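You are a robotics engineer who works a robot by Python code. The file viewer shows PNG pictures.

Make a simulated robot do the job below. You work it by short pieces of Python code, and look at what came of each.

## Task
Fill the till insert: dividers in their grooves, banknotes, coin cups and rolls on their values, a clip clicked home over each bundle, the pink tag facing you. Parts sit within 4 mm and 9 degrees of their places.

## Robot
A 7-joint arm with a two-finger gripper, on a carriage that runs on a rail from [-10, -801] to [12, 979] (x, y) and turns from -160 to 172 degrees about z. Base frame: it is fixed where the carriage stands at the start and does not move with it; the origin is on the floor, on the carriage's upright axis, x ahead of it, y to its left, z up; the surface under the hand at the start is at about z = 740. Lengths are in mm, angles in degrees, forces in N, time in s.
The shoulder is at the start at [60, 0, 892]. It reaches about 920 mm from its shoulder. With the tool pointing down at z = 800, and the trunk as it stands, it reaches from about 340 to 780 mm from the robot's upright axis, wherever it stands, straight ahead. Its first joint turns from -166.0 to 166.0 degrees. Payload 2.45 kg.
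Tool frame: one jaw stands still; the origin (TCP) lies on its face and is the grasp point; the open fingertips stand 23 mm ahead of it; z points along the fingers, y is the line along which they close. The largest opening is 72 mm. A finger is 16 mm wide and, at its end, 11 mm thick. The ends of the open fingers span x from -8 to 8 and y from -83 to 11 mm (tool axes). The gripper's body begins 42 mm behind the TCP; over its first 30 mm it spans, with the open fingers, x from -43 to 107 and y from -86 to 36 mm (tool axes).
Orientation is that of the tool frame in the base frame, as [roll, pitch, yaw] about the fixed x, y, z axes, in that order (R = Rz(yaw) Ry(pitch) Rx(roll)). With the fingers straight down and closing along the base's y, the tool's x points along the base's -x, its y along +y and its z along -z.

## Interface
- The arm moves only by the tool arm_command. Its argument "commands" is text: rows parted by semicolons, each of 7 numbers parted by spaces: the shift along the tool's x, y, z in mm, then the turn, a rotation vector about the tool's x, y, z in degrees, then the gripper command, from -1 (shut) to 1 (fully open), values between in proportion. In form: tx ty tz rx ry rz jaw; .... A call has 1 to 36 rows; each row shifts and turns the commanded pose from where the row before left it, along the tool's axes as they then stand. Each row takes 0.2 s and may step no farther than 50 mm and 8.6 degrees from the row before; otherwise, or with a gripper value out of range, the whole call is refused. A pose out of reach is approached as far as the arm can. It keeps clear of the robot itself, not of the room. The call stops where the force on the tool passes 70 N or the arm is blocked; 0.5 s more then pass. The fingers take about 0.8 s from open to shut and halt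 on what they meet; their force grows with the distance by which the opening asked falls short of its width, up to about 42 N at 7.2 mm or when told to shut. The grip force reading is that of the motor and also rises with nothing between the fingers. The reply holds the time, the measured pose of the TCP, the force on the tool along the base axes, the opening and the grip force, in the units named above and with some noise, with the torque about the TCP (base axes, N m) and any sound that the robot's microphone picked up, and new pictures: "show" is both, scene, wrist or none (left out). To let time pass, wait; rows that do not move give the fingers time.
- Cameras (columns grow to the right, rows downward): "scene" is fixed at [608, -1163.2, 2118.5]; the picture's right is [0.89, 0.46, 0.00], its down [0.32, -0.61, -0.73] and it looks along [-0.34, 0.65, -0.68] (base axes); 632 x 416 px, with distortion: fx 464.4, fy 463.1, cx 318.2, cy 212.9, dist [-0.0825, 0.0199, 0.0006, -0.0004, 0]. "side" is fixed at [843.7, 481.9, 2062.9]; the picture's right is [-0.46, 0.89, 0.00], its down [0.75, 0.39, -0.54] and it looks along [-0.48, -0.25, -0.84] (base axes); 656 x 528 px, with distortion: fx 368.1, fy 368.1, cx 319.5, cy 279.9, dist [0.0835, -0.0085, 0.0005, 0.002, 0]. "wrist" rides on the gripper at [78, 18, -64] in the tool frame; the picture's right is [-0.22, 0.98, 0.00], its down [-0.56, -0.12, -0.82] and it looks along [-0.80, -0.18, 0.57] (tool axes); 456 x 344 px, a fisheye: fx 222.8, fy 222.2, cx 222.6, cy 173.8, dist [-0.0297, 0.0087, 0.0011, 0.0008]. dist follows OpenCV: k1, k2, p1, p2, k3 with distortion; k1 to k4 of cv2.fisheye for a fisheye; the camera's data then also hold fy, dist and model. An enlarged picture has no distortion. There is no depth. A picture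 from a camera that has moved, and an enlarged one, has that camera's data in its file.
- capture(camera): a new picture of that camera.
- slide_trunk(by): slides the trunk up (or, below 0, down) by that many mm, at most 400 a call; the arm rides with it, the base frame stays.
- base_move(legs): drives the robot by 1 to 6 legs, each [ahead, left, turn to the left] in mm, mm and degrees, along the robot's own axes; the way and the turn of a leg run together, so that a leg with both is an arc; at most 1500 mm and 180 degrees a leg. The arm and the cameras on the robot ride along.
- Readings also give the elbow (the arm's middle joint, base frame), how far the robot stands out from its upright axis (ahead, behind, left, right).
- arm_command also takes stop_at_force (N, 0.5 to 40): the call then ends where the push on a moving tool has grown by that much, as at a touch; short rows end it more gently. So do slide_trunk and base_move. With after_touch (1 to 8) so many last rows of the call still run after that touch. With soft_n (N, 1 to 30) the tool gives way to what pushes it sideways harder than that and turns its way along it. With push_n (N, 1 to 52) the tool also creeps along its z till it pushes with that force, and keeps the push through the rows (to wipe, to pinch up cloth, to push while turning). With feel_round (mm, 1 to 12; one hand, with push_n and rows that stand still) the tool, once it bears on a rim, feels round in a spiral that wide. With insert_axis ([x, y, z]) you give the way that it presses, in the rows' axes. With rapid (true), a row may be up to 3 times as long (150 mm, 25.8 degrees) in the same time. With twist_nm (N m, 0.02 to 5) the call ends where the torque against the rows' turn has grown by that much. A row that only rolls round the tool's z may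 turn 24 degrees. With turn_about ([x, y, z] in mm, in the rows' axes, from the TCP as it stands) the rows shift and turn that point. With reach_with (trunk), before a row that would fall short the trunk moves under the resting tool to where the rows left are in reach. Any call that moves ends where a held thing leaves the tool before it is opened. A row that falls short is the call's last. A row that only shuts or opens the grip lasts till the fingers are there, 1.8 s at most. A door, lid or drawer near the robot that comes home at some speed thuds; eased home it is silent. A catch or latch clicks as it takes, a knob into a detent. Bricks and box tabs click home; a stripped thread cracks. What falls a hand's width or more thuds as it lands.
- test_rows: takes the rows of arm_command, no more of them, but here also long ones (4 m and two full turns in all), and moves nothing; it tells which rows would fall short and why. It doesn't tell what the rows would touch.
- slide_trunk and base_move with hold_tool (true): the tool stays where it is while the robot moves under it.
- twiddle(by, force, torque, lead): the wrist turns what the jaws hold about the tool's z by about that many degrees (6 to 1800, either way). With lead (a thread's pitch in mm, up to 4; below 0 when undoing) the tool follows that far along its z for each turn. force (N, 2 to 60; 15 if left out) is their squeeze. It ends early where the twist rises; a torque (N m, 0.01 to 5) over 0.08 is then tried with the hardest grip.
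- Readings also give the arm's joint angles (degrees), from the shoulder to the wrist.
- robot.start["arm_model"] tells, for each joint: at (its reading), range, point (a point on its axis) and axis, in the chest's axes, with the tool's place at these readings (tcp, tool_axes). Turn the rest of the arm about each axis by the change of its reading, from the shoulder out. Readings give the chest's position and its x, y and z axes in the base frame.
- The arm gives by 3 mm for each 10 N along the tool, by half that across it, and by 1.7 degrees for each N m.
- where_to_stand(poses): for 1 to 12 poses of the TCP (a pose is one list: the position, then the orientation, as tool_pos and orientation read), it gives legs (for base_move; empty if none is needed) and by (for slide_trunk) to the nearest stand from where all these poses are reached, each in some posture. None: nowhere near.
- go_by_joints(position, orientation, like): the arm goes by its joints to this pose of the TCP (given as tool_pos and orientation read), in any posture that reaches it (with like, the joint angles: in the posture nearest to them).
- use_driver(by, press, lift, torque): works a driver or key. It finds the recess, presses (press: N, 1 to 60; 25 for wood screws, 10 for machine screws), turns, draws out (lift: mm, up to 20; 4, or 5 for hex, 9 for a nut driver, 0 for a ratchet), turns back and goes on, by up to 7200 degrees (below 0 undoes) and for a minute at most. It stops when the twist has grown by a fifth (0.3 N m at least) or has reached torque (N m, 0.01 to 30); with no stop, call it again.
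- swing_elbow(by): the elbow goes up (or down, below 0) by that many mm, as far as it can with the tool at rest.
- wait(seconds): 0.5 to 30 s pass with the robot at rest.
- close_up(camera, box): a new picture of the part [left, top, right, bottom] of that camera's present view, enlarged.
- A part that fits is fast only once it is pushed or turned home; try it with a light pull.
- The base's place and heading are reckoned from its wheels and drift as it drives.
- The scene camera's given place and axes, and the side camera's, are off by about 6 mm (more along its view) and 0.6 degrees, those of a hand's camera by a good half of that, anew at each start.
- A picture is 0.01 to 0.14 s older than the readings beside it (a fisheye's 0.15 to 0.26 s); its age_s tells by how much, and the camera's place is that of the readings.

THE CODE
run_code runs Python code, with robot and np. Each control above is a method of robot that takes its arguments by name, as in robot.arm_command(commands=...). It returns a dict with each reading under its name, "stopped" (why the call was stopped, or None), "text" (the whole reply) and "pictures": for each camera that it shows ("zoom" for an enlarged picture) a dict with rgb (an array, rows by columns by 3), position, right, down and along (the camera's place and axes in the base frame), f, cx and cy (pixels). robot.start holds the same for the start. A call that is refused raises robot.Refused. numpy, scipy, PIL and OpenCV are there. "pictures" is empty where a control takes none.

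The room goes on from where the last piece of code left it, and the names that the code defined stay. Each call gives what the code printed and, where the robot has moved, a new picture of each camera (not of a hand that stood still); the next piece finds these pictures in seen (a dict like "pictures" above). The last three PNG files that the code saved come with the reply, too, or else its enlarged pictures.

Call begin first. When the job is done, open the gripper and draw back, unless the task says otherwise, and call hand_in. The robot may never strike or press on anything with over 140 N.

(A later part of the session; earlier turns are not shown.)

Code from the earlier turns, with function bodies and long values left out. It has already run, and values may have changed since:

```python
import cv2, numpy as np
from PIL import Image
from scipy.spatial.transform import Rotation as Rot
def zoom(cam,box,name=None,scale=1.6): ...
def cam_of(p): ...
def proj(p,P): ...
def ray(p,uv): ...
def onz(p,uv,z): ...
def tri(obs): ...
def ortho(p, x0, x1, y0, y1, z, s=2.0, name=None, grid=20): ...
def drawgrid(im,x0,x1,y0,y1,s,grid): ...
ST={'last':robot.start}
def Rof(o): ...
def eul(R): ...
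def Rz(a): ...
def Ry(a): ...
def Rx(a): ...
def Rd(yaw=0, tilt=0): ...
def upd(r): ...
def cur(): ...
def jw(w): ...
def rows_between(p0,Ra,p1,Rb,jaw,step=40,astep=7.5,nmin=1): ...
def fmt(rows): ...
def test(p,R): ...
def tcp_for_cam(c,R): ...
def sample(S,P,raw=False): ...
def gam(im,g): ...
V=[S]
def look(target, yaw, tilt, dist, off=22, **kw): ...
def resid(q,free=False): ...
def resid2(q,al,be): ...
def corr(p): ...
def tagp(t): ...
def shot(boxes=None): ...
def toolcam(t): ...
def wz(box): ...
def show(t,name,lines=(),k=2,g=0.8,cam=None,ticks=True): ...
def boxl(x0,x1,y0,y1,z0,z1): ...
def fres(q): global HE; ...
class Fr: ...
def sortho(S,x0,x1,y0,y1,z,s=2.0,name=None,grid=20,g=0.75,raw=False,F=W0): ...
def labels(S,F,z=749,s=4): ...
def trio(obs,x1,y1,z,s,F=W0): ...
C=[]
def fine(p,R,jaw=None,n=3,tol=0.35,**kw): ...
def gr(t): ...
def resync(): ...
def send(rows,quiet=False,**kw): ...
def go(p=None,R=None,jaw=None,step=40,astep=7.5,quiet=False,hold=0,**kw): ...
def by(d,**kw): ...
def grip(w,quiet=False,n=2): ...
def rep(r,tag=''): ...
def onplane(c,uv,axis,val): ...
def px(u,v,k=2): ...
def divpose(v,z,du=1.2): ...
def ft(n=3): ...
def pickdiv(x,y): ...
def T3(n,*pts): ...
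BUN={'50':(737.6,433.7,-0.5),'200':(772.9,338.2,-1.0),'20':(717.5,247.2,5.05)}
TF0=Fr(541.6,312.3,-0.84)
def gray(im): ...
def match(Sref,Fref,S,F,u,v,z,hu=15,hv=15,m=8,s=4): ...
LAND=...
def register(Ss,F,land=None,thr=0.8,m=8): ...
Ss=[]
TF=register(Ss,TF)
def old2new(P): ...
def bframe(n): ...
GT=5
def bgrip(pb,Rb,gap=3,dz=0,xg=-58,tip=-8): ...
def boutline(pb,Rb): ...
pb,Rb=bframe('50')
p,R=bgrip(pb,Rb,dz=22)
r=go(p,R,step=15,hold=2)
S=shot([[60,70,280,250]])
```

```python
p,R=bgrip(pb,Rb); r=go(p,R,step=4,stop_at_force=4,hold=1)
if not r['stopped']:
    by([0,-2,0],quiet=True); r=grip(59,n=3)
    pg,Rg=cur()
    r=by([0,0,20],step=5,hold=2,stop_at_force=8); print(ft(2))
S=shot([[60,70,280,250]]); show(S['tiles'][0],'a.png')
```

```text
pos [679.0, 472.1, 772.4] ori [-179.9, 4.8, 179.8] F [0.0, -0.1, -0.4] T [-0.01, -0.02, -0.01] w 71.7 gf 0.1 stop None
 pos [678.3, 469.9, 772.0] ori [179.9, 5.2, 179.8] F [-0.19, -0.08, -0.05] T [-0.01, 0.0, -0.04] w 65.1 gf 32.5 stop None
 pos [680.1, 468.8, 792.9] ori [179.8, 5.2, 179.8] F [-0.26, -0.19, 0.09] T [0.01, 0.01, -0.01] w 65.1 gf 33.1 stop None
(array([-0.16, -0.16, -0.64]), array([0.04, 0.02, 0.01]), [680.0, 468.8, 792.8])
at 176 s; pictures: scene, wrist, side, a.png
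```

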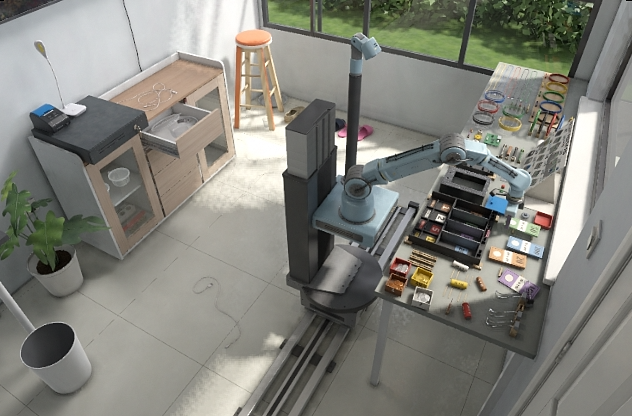

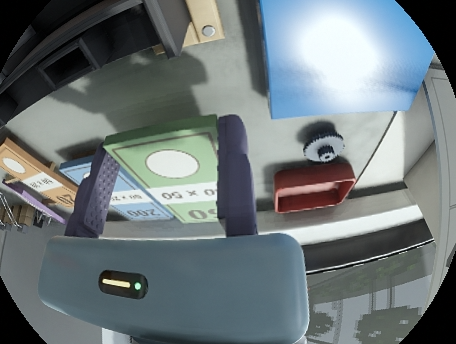

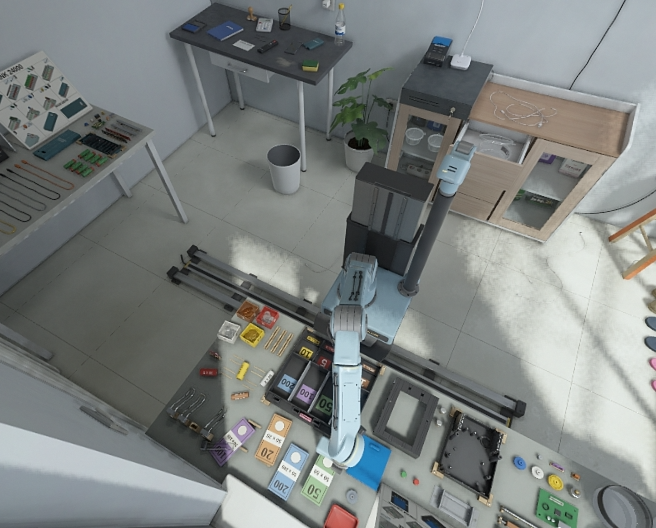

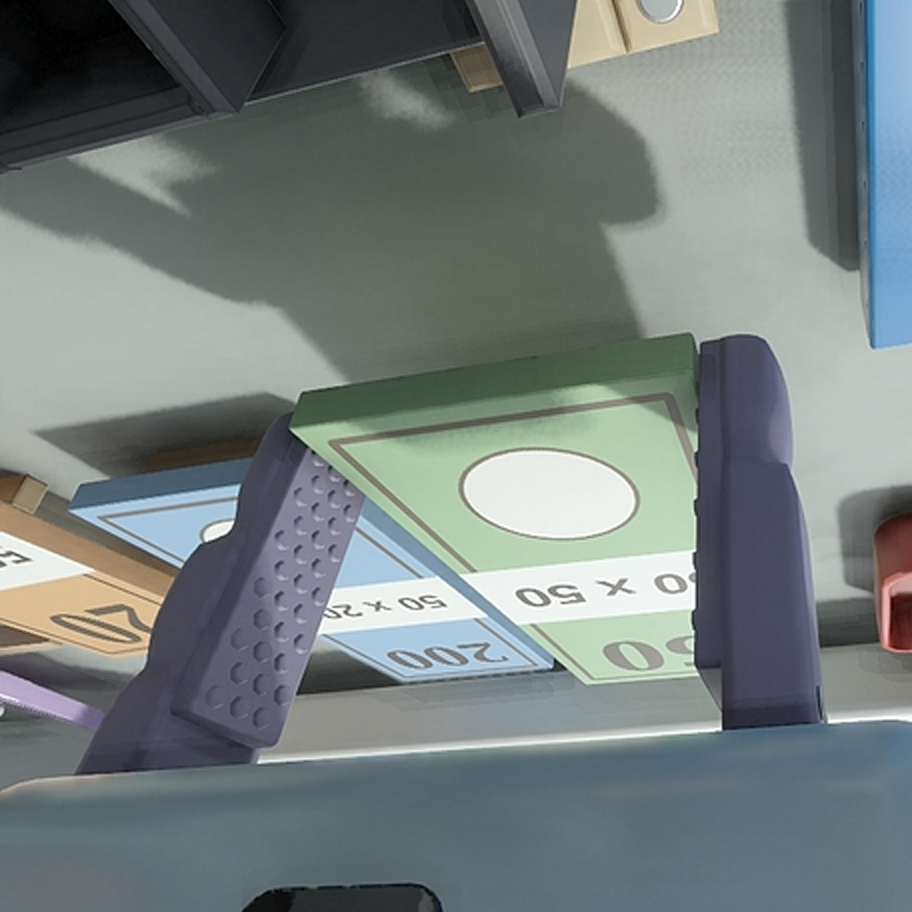

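```python
tc=toolcam(S['tiles'][0])
a=onplane(tc,px(289,430),1,-65.7); b=onplane(tc,px(583,684),1,-65.7); c=onplane(tc,px(300,392),1,-65.7)
print(a.round(1),b.round(1),c.round(1),np.linalg.norm(a-b),np.degrees(np.arctan2(b[2]-a[2],a[0]-b[0])))
Rtb=Rd(0,GT).T; ptb=-(Rtb@(np.array([-58,33,-8.])-Rd(0,GT)@np.array([0,0,23.])))
print('nominal',[(ptb+Rtb@np.array(q)).round(1) for q in [(-70,-33,0),(70,-33,0),(-70,-33,-7)]])
def bplace(v,ang,dz=0,ufar=49.5,Rtb=Rtb,ptb=ptb):
    Rb=Rz(TF.a)@Ry(ang); low=TF.w([ufar,v,749+dz]); pb=low-Rb@np.array([70,0,-7.])
    R=Rb@Rtb.T; p=pb-R@ptb
    return p,R
for ang in (20,21,22,23):
    p,R=bplace(38.5,ang); print(ang,TF.l(p).round(1),eul(R).round(1),[ (p+R@np.array([x,0,23.]))[2].round(1) for x in (-8,8)])
```

```text
[ 12.2 -65.7  13.4] [-115.2  -65.7   21.3] [ 13.3 -65.7  20.8] 127.6720554999764 3.554619384124032
nominal [array([ 11.3, -66. ,  14. ]), array([-128.2,  -66. ,   26.2]), array([ 11.9, -66. ,  21. ])]
20 [-65.2  71.5 814.1] [180.  -15.  179.3] [np.float64(789.8), np.float64(793.9)]
21 [-64.   71.5 816. ] [180.  -16.  179.3] [np.float64(791.7), np.float64(796.1)]
22 [-62.8  71.5 818. ] [180.  -17.  179.3] [np.float64(793.7), np.float64(798.4)]
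23 [-61.6  71.5 820. ] [180.  -18.  179.3] [np.float64(795.6), np.float64(800.6)]
at 176 s; pictures: none, as the robot has not moved
```

```python
def toolS(S): return {'base':toolcam(S['base']),'tiles':[toolcam(t) for t in S['tiles']]}
def planeview(S,o,R,x0,x1,y0,y1,s,name=None,grid=10,g=0.9):
    W=int((y1-y0)*s); H=int((x1-x0)*s)
    X,Y=np.meshgrid(x1-np.arange(H)/s,y1-np.arange(W)/s,indexing='ij'); P=np.stack([X,Y,np.zeros_like(X)],-1)@R.T+o
    im=gam(sample(S,P),g)
    if grid: im=drawgrid(im,x0,x1,y0,y1,s,grid)
    if name: Image.fromarray(im).save(name)
    return im
S=shot([[90,100,240,250],[140,170,230,240]])
planeview(toolS(S),ptb,Rtb,-85,85,-50,50,6,'a.png');
```

```text
at 176 s; pictures: a.png
```

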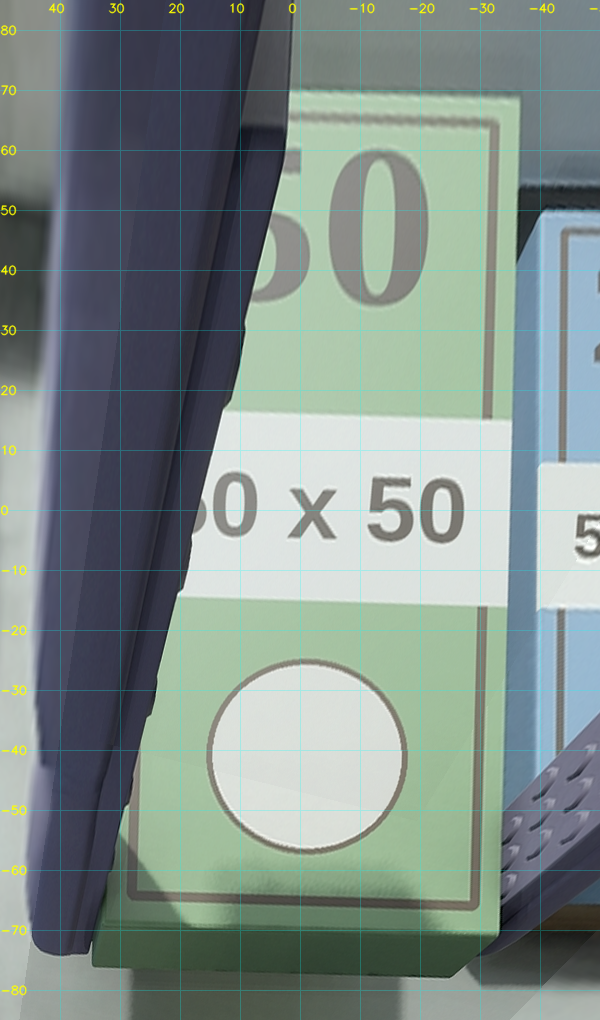

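```python
def held(dx,dy,da,pitch=0):
    return dict(Rtb=Rtb@Rz(da)@Ry(pitch),ptb=ptb+Rtb@np.array([dx,dy,0.]))
H=held(-0.4,-1.8,-1.45)
by([0,0,80],step=20,quiet=True)
p,R=bplace(38.5,23,75,**H); go(p,R,step=25,astep=4,quiet=True)
p,R=bplace(38.5,23,48,**H); go(p,R,step=10,hold=2)
def held_outline(H,F=None):
    p,R=cur(); return [p+R@(H['ptb']+H['Rtb']@np.array(q)) for q in [(-70,-33,-7),(70,-33,-7),(70,33,-7),(-70,33,-7)]]
print(TF.l(held_outline(H)).round(1))
S=shot([[60,40,300,250]]); show(S['tiles'][0],'a.png',[TF.w([(u,v,794) for u in(-97,59)]) for v in (0,77)]+[held_outline(H)])
```

```text
pos [481.0, 386.6, 868.0] ori [179.5, -18.1, -179.7] F [0.2, 0.06, -0.74] T [0.04, 0.01, 0.0] w 65.1 gf 32.4 stop None
[[-80.4   6.9 851.7]
 [ 48.3   5.7 796.8]
 [ 48.9  71.7 796.6]
 [-79.9  72.9 851.6]]
at 180 s; pictures: scene, wrist, side, a.png
```

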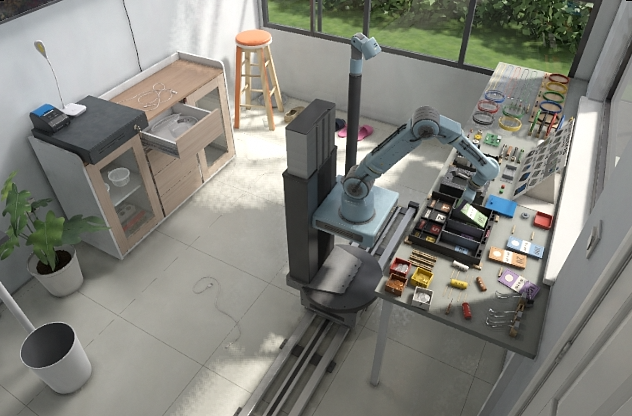

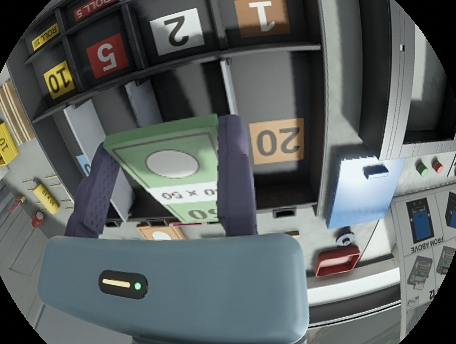

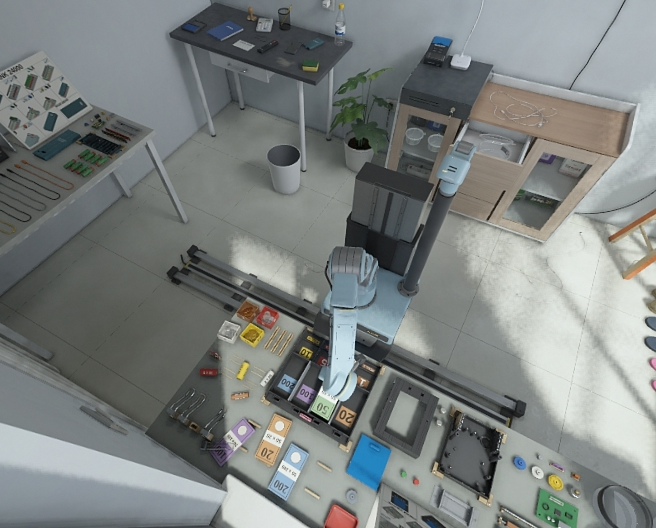

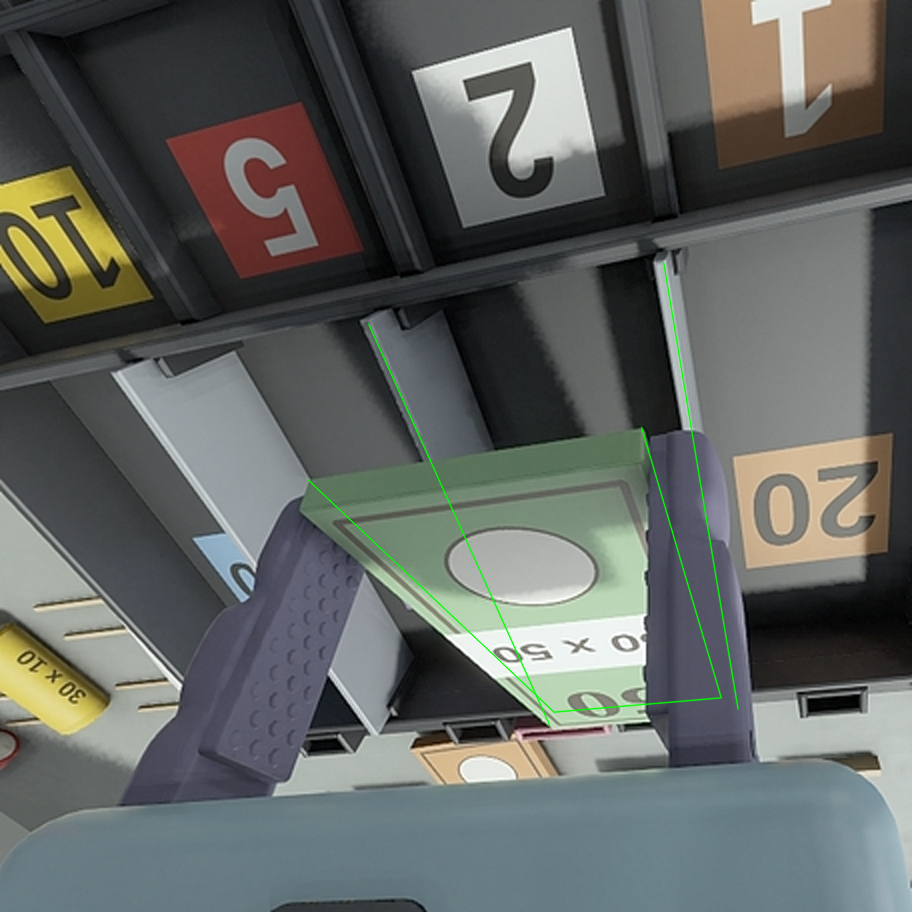

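```python
p,R=bplace(38.5,23,-1,**H); r=go(p,R,step=4,stop_at_force=2.5,hold=1)
print(TF.l(held_outline(H)).round(1))
if held_outline(H)[1][2]<753:
    r=grip(72,n=4); by([0,2,0],quiet=True); by([0,0,60],step=15)
    p,R=look(TF.w([-19,38,756]),0,-20,200,28); go(p,R,hold=2,quiet=True)
    S=shot([[130,0,330,200]]); sortho(S,-110,70,-10,90,756,5,'a.png',10,F=TF,g=0.8)
```

```text
pos [482.3, 385.6, 819.4] ori [179.5, -17.9, -179.2] F [1.1, 0.1, 0.9] T [-0.05, -0.1, -0.01] w 65.1 gf 33.0 stop None
[[-78.5   5.7 803. ]
 [ 50.5   5.7 748.5]
 [ 50.5  71.7 748.4]
 [-78.5  71.7 802.9]]
 pos [481.7, 384.8, 819.3] ori [179.8, -17.9, -179.1] F [0.38, 0.82, 2.14] T [-0.19, 0.01, 0.03] w 71.5 gf 0.0 stop None
 pos [481.7, 387.7, 879.4] ori [179.6, -18.0, -179.2] F [-0.8, 0.3, 0.2] T [-0.02, 0.01, 0.0] w 71.8 gf 0.1 stop None
at 187 s; pictures: scene, wrist, side, a.png
```

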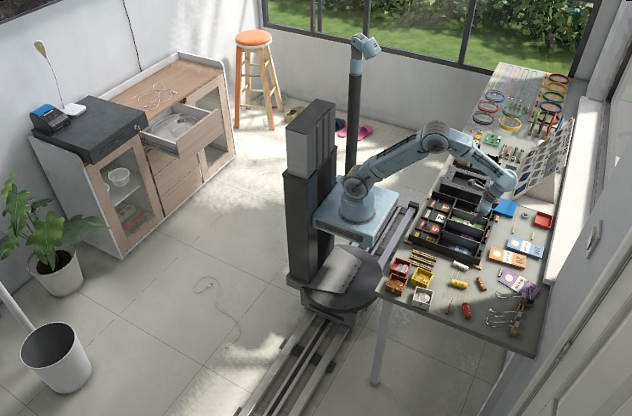

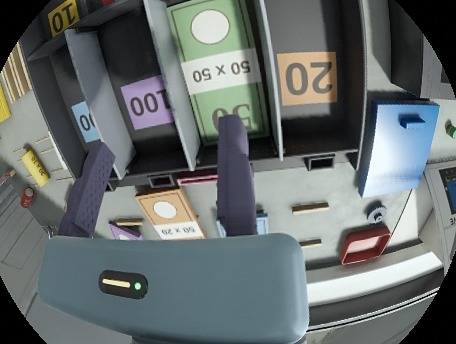

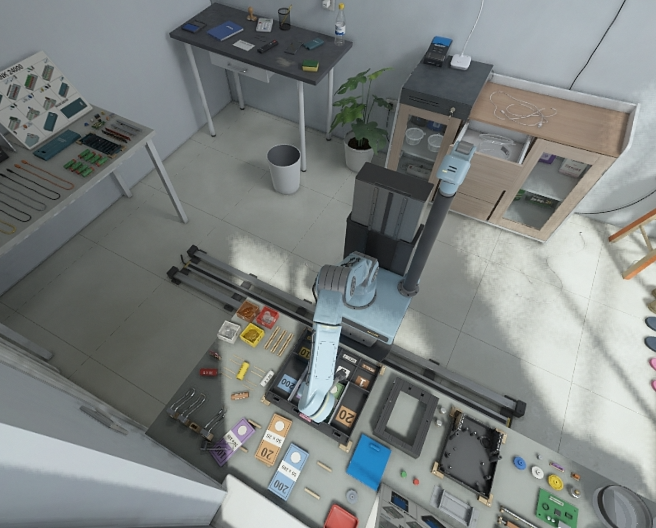

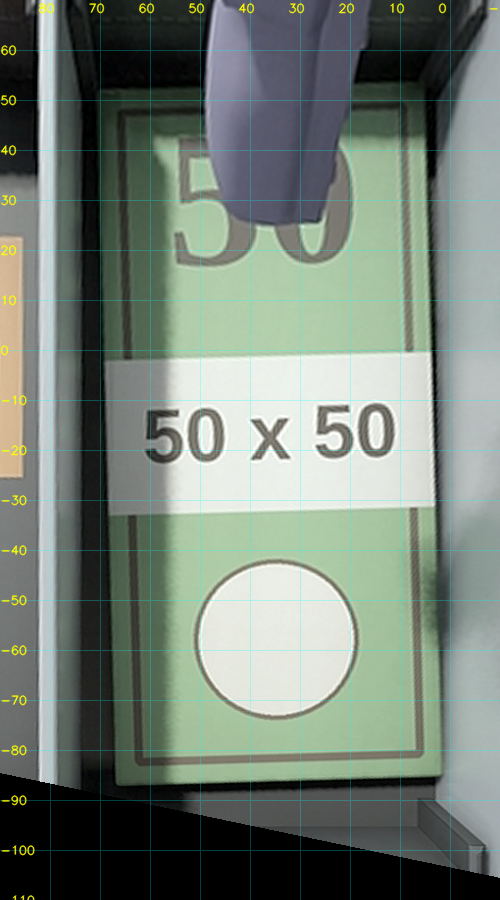

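```python
def bpick_hover(n):
    pb,Rb=bframe(n)
    p,R=bgrip(pb,Rb,dz=110); go(p,R,jaw=1,quiet=True)
    p,R=bgrip(pb,Rb,dz=22); r=go(p,R,step=15,hold=2)
    S=shot([[60,70,280,250]])
    planeview(S,pb,Rb,-85,30,-50,50,7,'b.png',5); print(((ST['p']-pb)@Rb).round(1),((cur()[0]-pb)@Rb).round(1))
    return pb,Rb
pb,Rb=bpick_hover('200')
```

```text
pos [714.1, 377.9, 792.8] ori [179.9, 5.0, 179.0] F [0.04, 0.4, 0.25] T [0.0, -0.02, -0.01] w 71.8 gf 0.1 stop None
[-60.1  36.5  36.6] [-60.3  37.7  35.8]
at 190 s; pictures: scene, wrist, side, b.png
```

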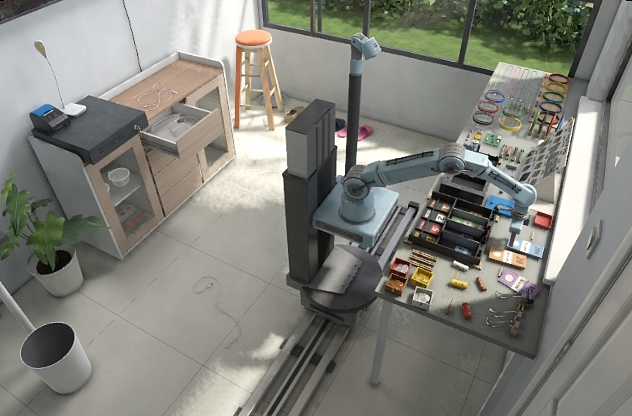

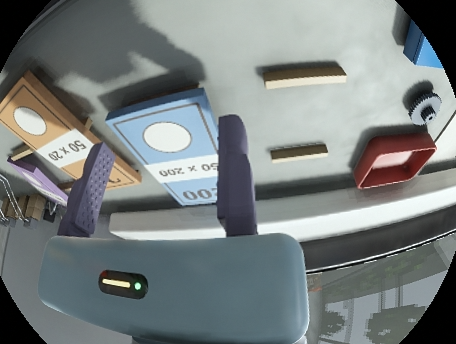

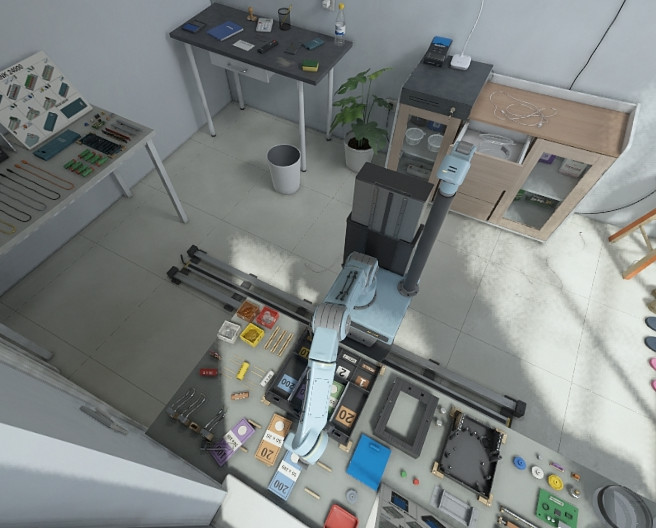

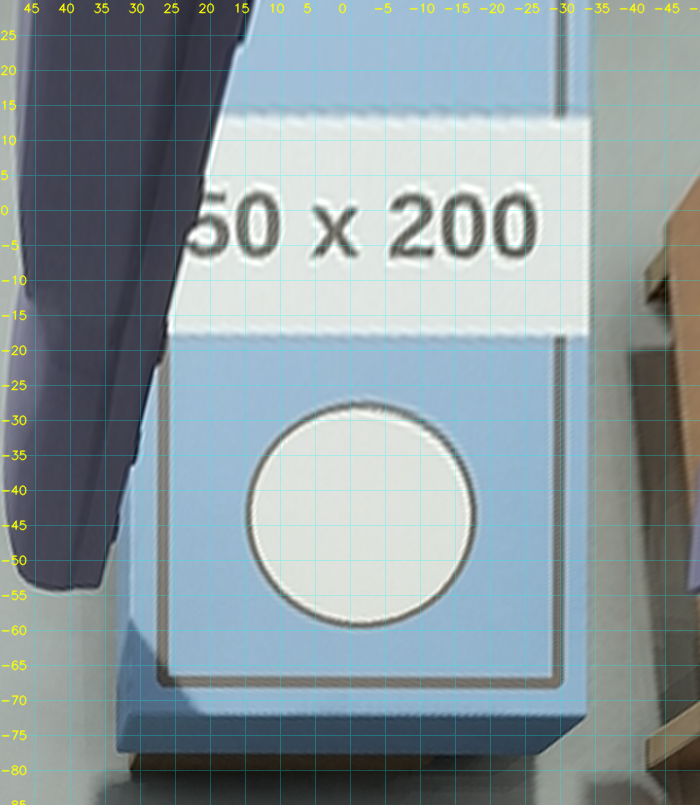

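```python
def bpick(pb,Rb):
    p,R=bgrip(pb,Rb,dz=14); go(p,R,step=4,quiet=True)
    p,R=bgrip(pb,Rb); r=go(p,R,step=4,stop_at_force=4,hold=1)
    if r['stopped']: return False
    by(Rb@np.array([0,-2.3,0]),quiet=True); r=grip(59,n=3)
    r=by([0,0,20],step=5,hold=2,stop_at_force=8)
    if r['stopped']: return False
    by([0,0,80],step=20,hold=2)
    S=shot([[90,100,240,250],[140,170,230,240]])
    planeview(toolS(S),ptb,Rtb,-85,85,-50,50,6,'a.png'); return True
bpick(pb+Rb@np.array([-1.5,-1.6,0]),Rb)
```

```text
pos [714.7, 374.7, 772.8] ori [179.9, 4.9, 179.0] F [-0.2, 0.1, -0.7] T [0.0, 0.04, 0.0] w 71.8 gf 0.0 stop None
 pos [712.6, 370.7, 771.9] ori [179.9, 5.0, 179.0] F [0.02, -0.49, -0.23] T [0.01, 0.02, 0.03] w 64.6 gf 32.3 stop None
 pos [714.1, 372.5, 790.8] ori [179.8, 4.9, 179.0] F [0.12, -0.08, -0.18] T [0.0, -0.01, 0.07] w 64.6 gf 32.4 stop None
 pos [712.0, 373.3, 871.7] ori [179.8, 4.9, 179.0] F [0.36, 0.23, -0.14] T [-0.01, 0.03, -0.01] w 64.6 gf 32.8 stop None
at 197 s; pictures: scene, wrist, side, a.png
```

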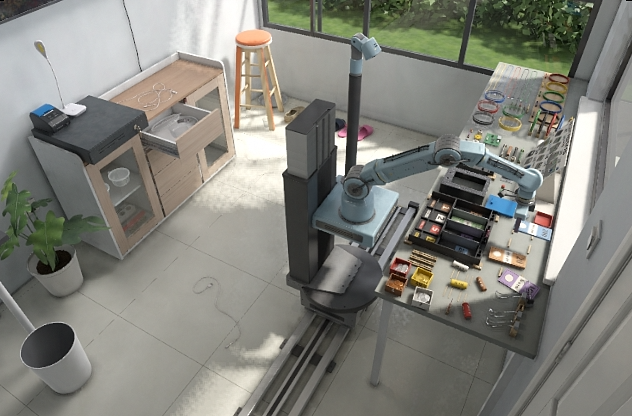

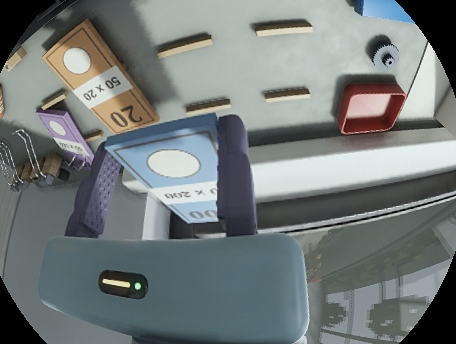

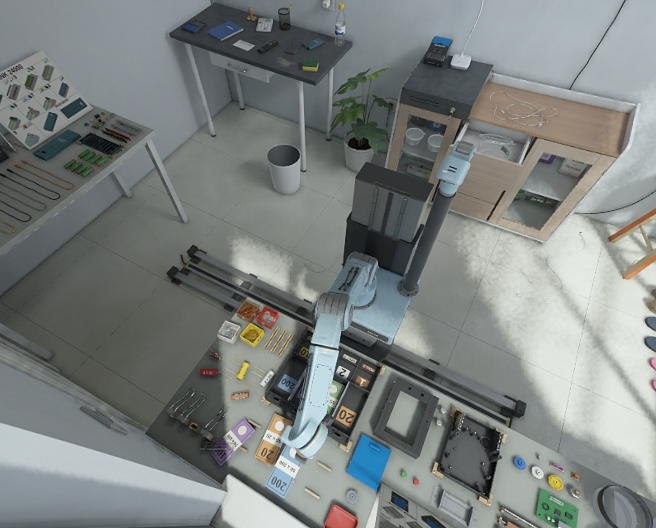

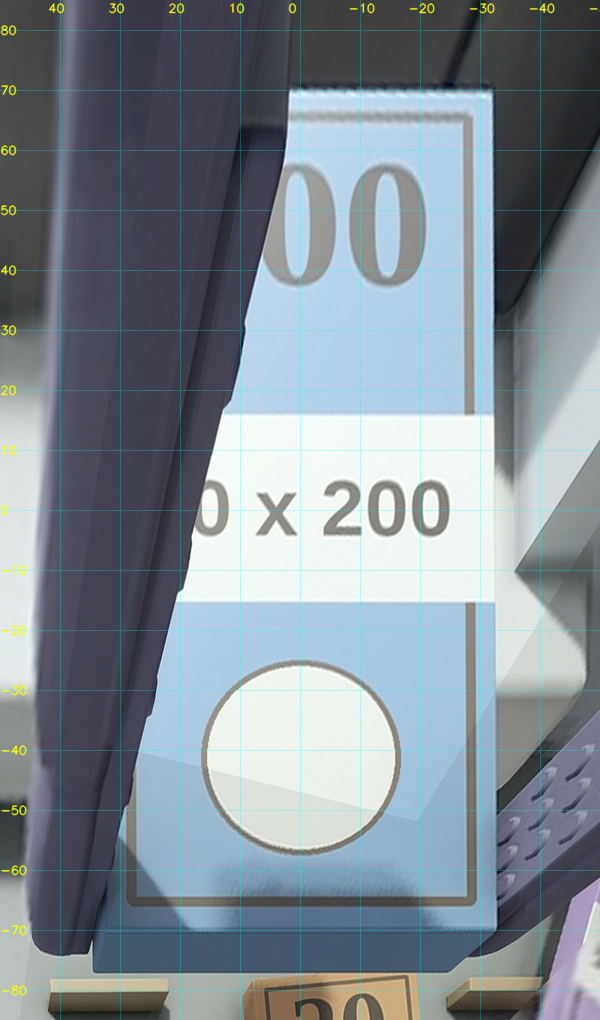

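```python
def bput(v,H,ufar=47,dv=1.3):
    p,R=bplace(v+dv,23,75,ufar,**H); go(p,R,step=25,astep=4,quiet=True)
    p,R=bplace(v+dv,23,48,ufar,**H); go(p,R,step=10,hold=1,quiet=True)
    p,R=bplace(v+dv,23,0.5,ufar,**H); r=go(p,R,step=4,stop_at_force=2.5,hold=1)
    print(TF.l(held_outline(H)).round(1))
    if held_outline(H)[1][2]<753:
        r=grip(72,n=4); by([0,1,4],quiet=True); by([0,0,56],step=15)
        return bcheck(v)
def bcheck(v,name='a.png'):
    p,R=look(TF.w([-19,v-10,756]),0,-20,200,22); go(p,R,hold=2,quiet=True)
    S=shot([[130,0,330,200]]); sortho(S,-110,70,v-50,v+50,756,5,name,10,F=TF,g=0.8); return S
H=held(0,0.4,0.15)
S=bput(-115.7,H)
```

```text
pos [475.7, 232.0, 821.2] ori [-179.8, -17.9, 179.2] F [0.6, 0.2, 0.0] T [0.04, 0.03, 0.02] w 64.6 gf 32.8 stop None
[[ -83.6 -147.5  805.1]
 [  45.4 -147.4  750.6]
 [  45.2  -81.4  750.5]
 [ -83.7  -81.5  804.9]]
 pos [475.7, 232.0, 821.3] ori [-179.8, -17.9, 179.2] F [-0.15, -0.23, -0.19] T [-0.03, 0.01, -0.06] w 72.0 gf 0.0 stop None
 pos [475.6, 233.9, 881.0] ori [-179.8, -17.9, 179.2] F [-0.6, 0.3, -0.8] T [-0.01, 0.0, 0.01] w 72.0 gf 0.0 stop None
at 207 s; pictures: scene, wrist, side, a.png
```

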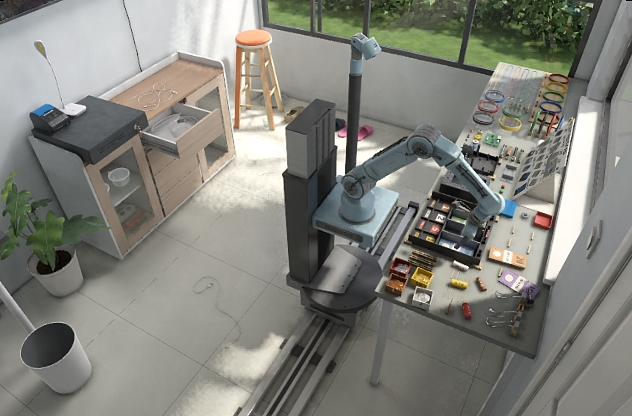

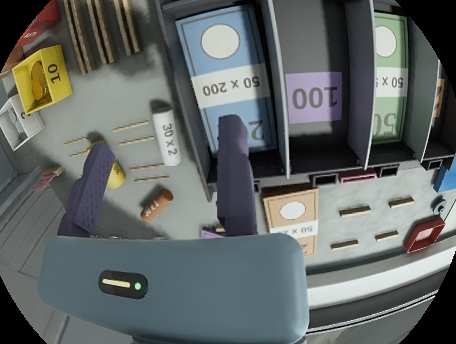

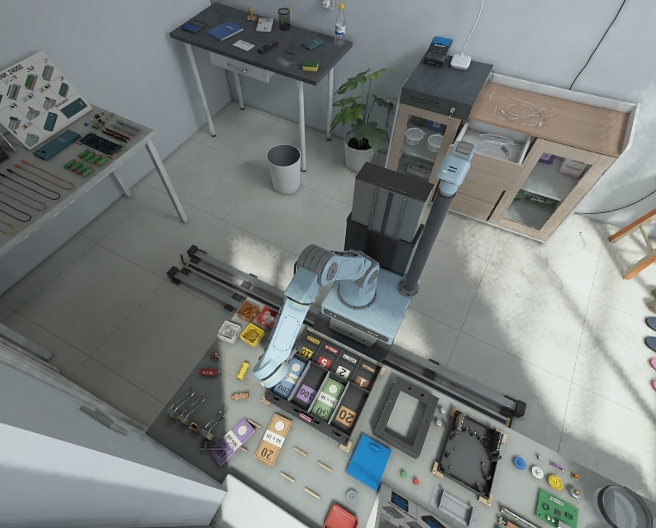

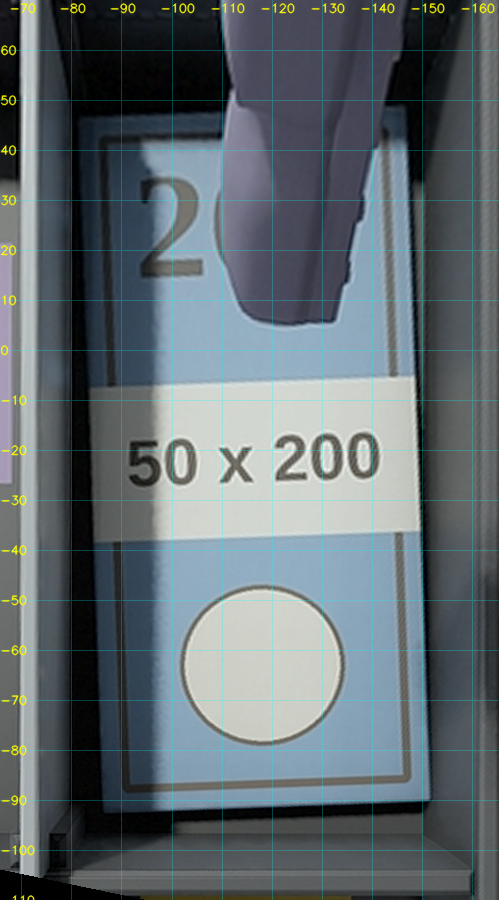

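```python
pb,Rb=bpick_hover('20')
```

```text
pos [658.1, 278.2, 794.1] ori [179.9, 4.9, -174.6] F [0.28, 0.29, -0.39] T [0.02, 0.0, -0.01] w 72.0 gf 0.1 stop None
[-59.3  35.8  37. ] [-57.6  35.4  37.1]
at 210 s; pictures: scene, wrist, side, b.png
```

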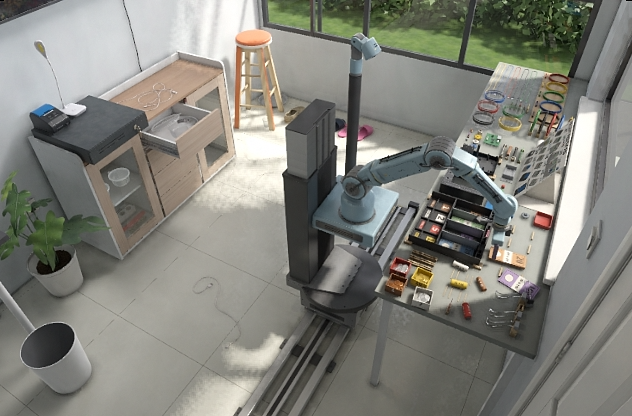

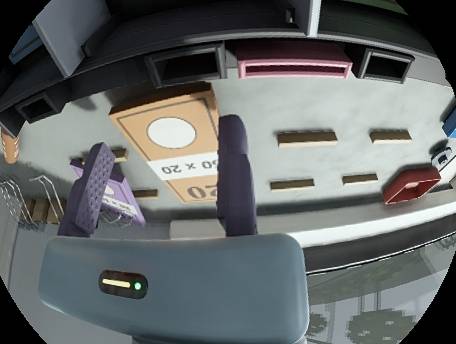

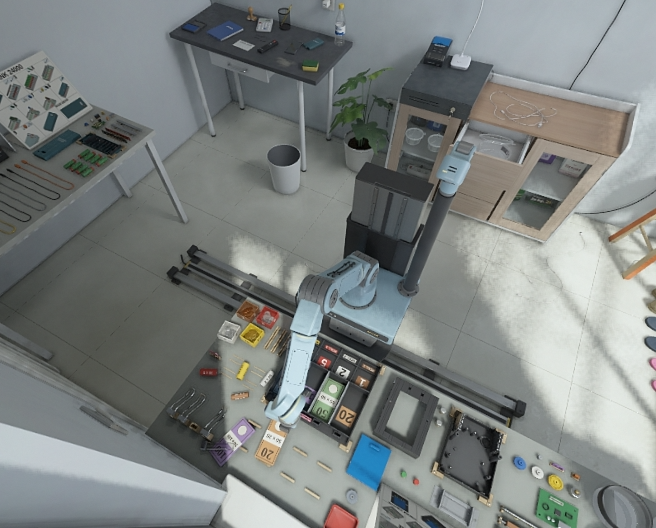

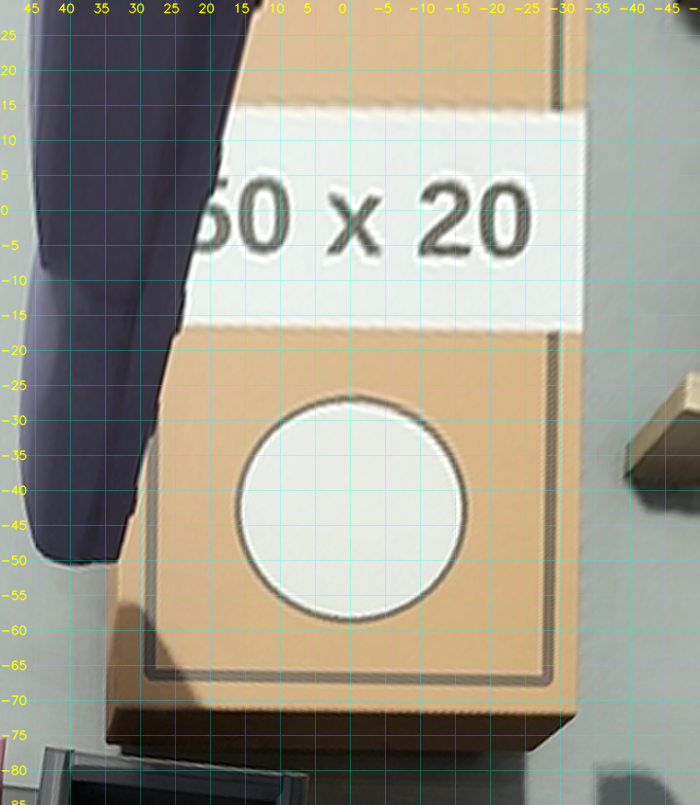

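```python
bpick(pb+Rb@np.array([-1.8,0.5,0]),Rb@Rz(-0.6))
```

```text
pos [655.6, 279.1, 772.4] ori [180.0, 4.9, -175.5] F [0.0, 0.6, 0.5] T [0.05, 0.0, 0.04] w 72.0 gf 0.1 stop None
 pos [655.7, 275.3, 772.5] ori [179.9, 4.7, -175.6] F [-0.26, -0.1, 0.18] T [-0.01, 0.04, -0.01] w 64.9 gf 32.4 stop None
 pos [653.8, 277.4, 792.1] ori [179.9, 4.7, -175.6] F [0.36, 0.42, -1.15] T [0.02, 0.04, -0.02] w 64.9 gf 32.8 stop None
 pos [654.8, 275.6, 871.8] ori [179.9, 4.7, -175.6] F [-0.32, 0.7, -0.33] T [0.01, 0.05, 0.0] w 64.9 gf 32.8 stop None
at 217 s; pictures: scene, wrist, side, a.png
```

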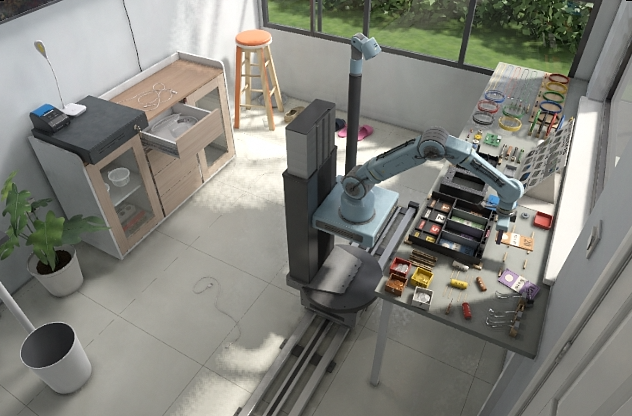

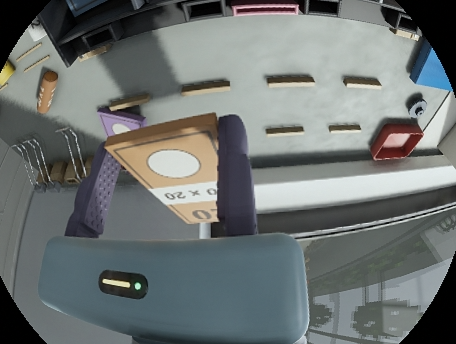

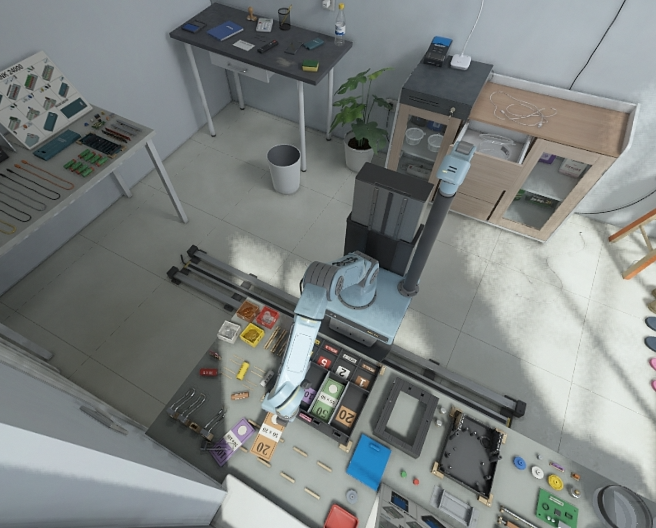

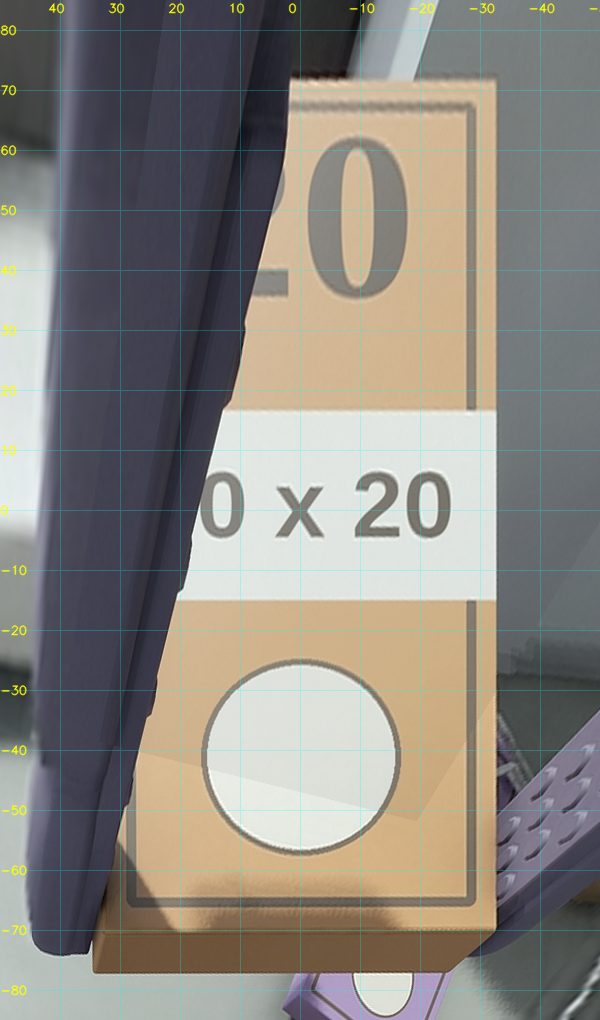

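```python
H=held(0,0.4,0.9,-0.3)
S=bput(115.7,H,48.3,0.8)
```

```text
pos [482.0, 463.2, 820.6] ori [-179.5, -17.8, 178.6] F [0.6, 0.5, -0.5] T [0.03, 0.06, 0.02] w 64.9 gf 32.2 stop None
[[-80.4  83.  804.3]
 [ 48.9  83.5 750.7]
 [ 48.6 149.5 750.5]
 [-80.7 149.  804.1]]
 pos [482.0, 463.2, 820.7] ori [-179.8, -18.4, 178.5] F [0.18, -0.15, -0.24] T [0.01, -0.01, 0.02] w 72.0 gf 0.0 stop None
 pos [481.5, 463.8, 880.9] ori [-179.5, -18.3, 178.6] F [0.1, -1.1, -0.1] T [0.03, -0.01, 0.01] w 72.0 gf 0.0 stop None
at 227 s; pictures: scene, wrist, side, a.png
```

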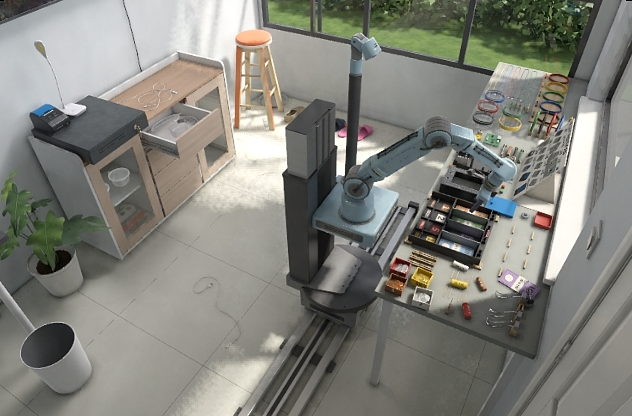

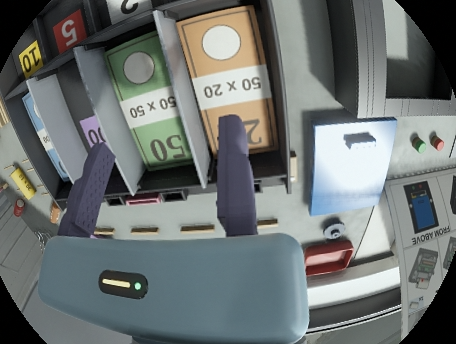

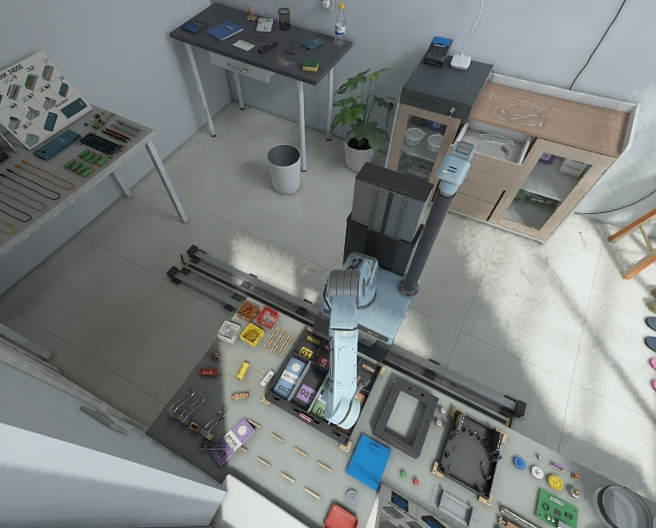

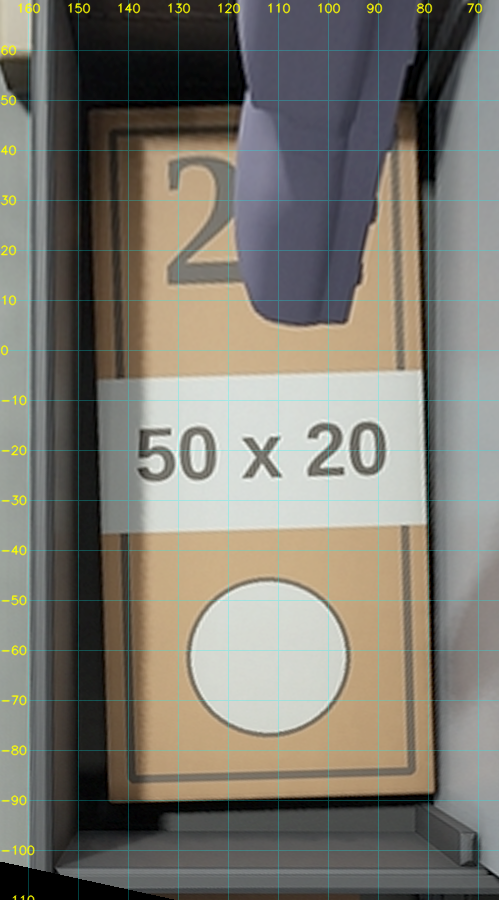

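```python
WIRE=[(-6.5,8),(-18.5,7.3),(-67.5,-30.7),(-84,-31.3),(-93.3,-22.5)]
def clip_lines():
    w=[(x,9,z) for x,z in WIRE]+[(x,-9,z) for x,z in WIRE[::-1]]
    return [w]+boxl(-6.5,6.5,-13,13,0,16)+boxl(-4,4,-9,9,-18,0)
def xf(L,p,R): return [np.array(l,float)@R.T+p for l in L]
def kabsch(A,Bp):
    A=np.array(A,float);Bp=np.array(Bp,float); r,_=Rot.align_vectors(Bp-Bp.mean(0),A-A.mean(0)); R=r.as_matrix(); p=Bp.mean(0)-R@A.mean(0)
    return p,R,np.linalg.norm(A@R.T+p-Bp,axis=1).round(1)
Mp=[(-67.5,9,-30.7),(-67.5,-9,-30.7),(-84,9,-31.3),(-18.5,9,7.3),(-18.5,-9,7.3),(4,9,-18),(-4,9,-18)]
Wp=[(813.9,128.4,777.4),(797.4,120.9,777.2),(807.8,145,774.3),(836.1,77.5,745.9),(818.7,70.2,746.1),(843.4,59.5,773.5),(840.5,66,772.5)]
for sg in (1,-1):
    pc,Rc,e=kabsch([(x,y*sg,z) for x,y,z in Mp],Wp); print(sg,pc.round(1),Rc.round(2).T.tolist(),e)
    if e.mean()<2: keep=(pc,Rc)
pc,Rc=keep
t=C[2]['tiles'][2]; show(t,'a.png',xf(clip_lines(),pc,Rc),g=0.6)
t=C[1]['tiles'][2]; show(t,'b.png',xf(clip_lines(),pc,Rc),g=0.6)
t=C[2]['tiles'][1]; show(t,'c.png',xf(clip_lines(),np.array([803.6,49.4,781]),Rz(-0.8)),g=0.6)
```

```text
1 [838.9  61.1 753.4] [[0.62, -0.78, 0.03], [-0.58, -0.43, 0.69], [-0.52, -0.44, -0.73]] [ 7.9 25.6 13.7 21.4 12.8  3.4  2.3]
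-1 [833.9  58.4 755.7] [[0.39, -0.91, 0.14], [-0.92, -0.39, 0.01], [0.05, -0.13, -0.99]] [1.5 0.9 2.5 0.8 0.6 1.3 2.1]
at 227 s; pictures: a.png, b.png, c.png
```

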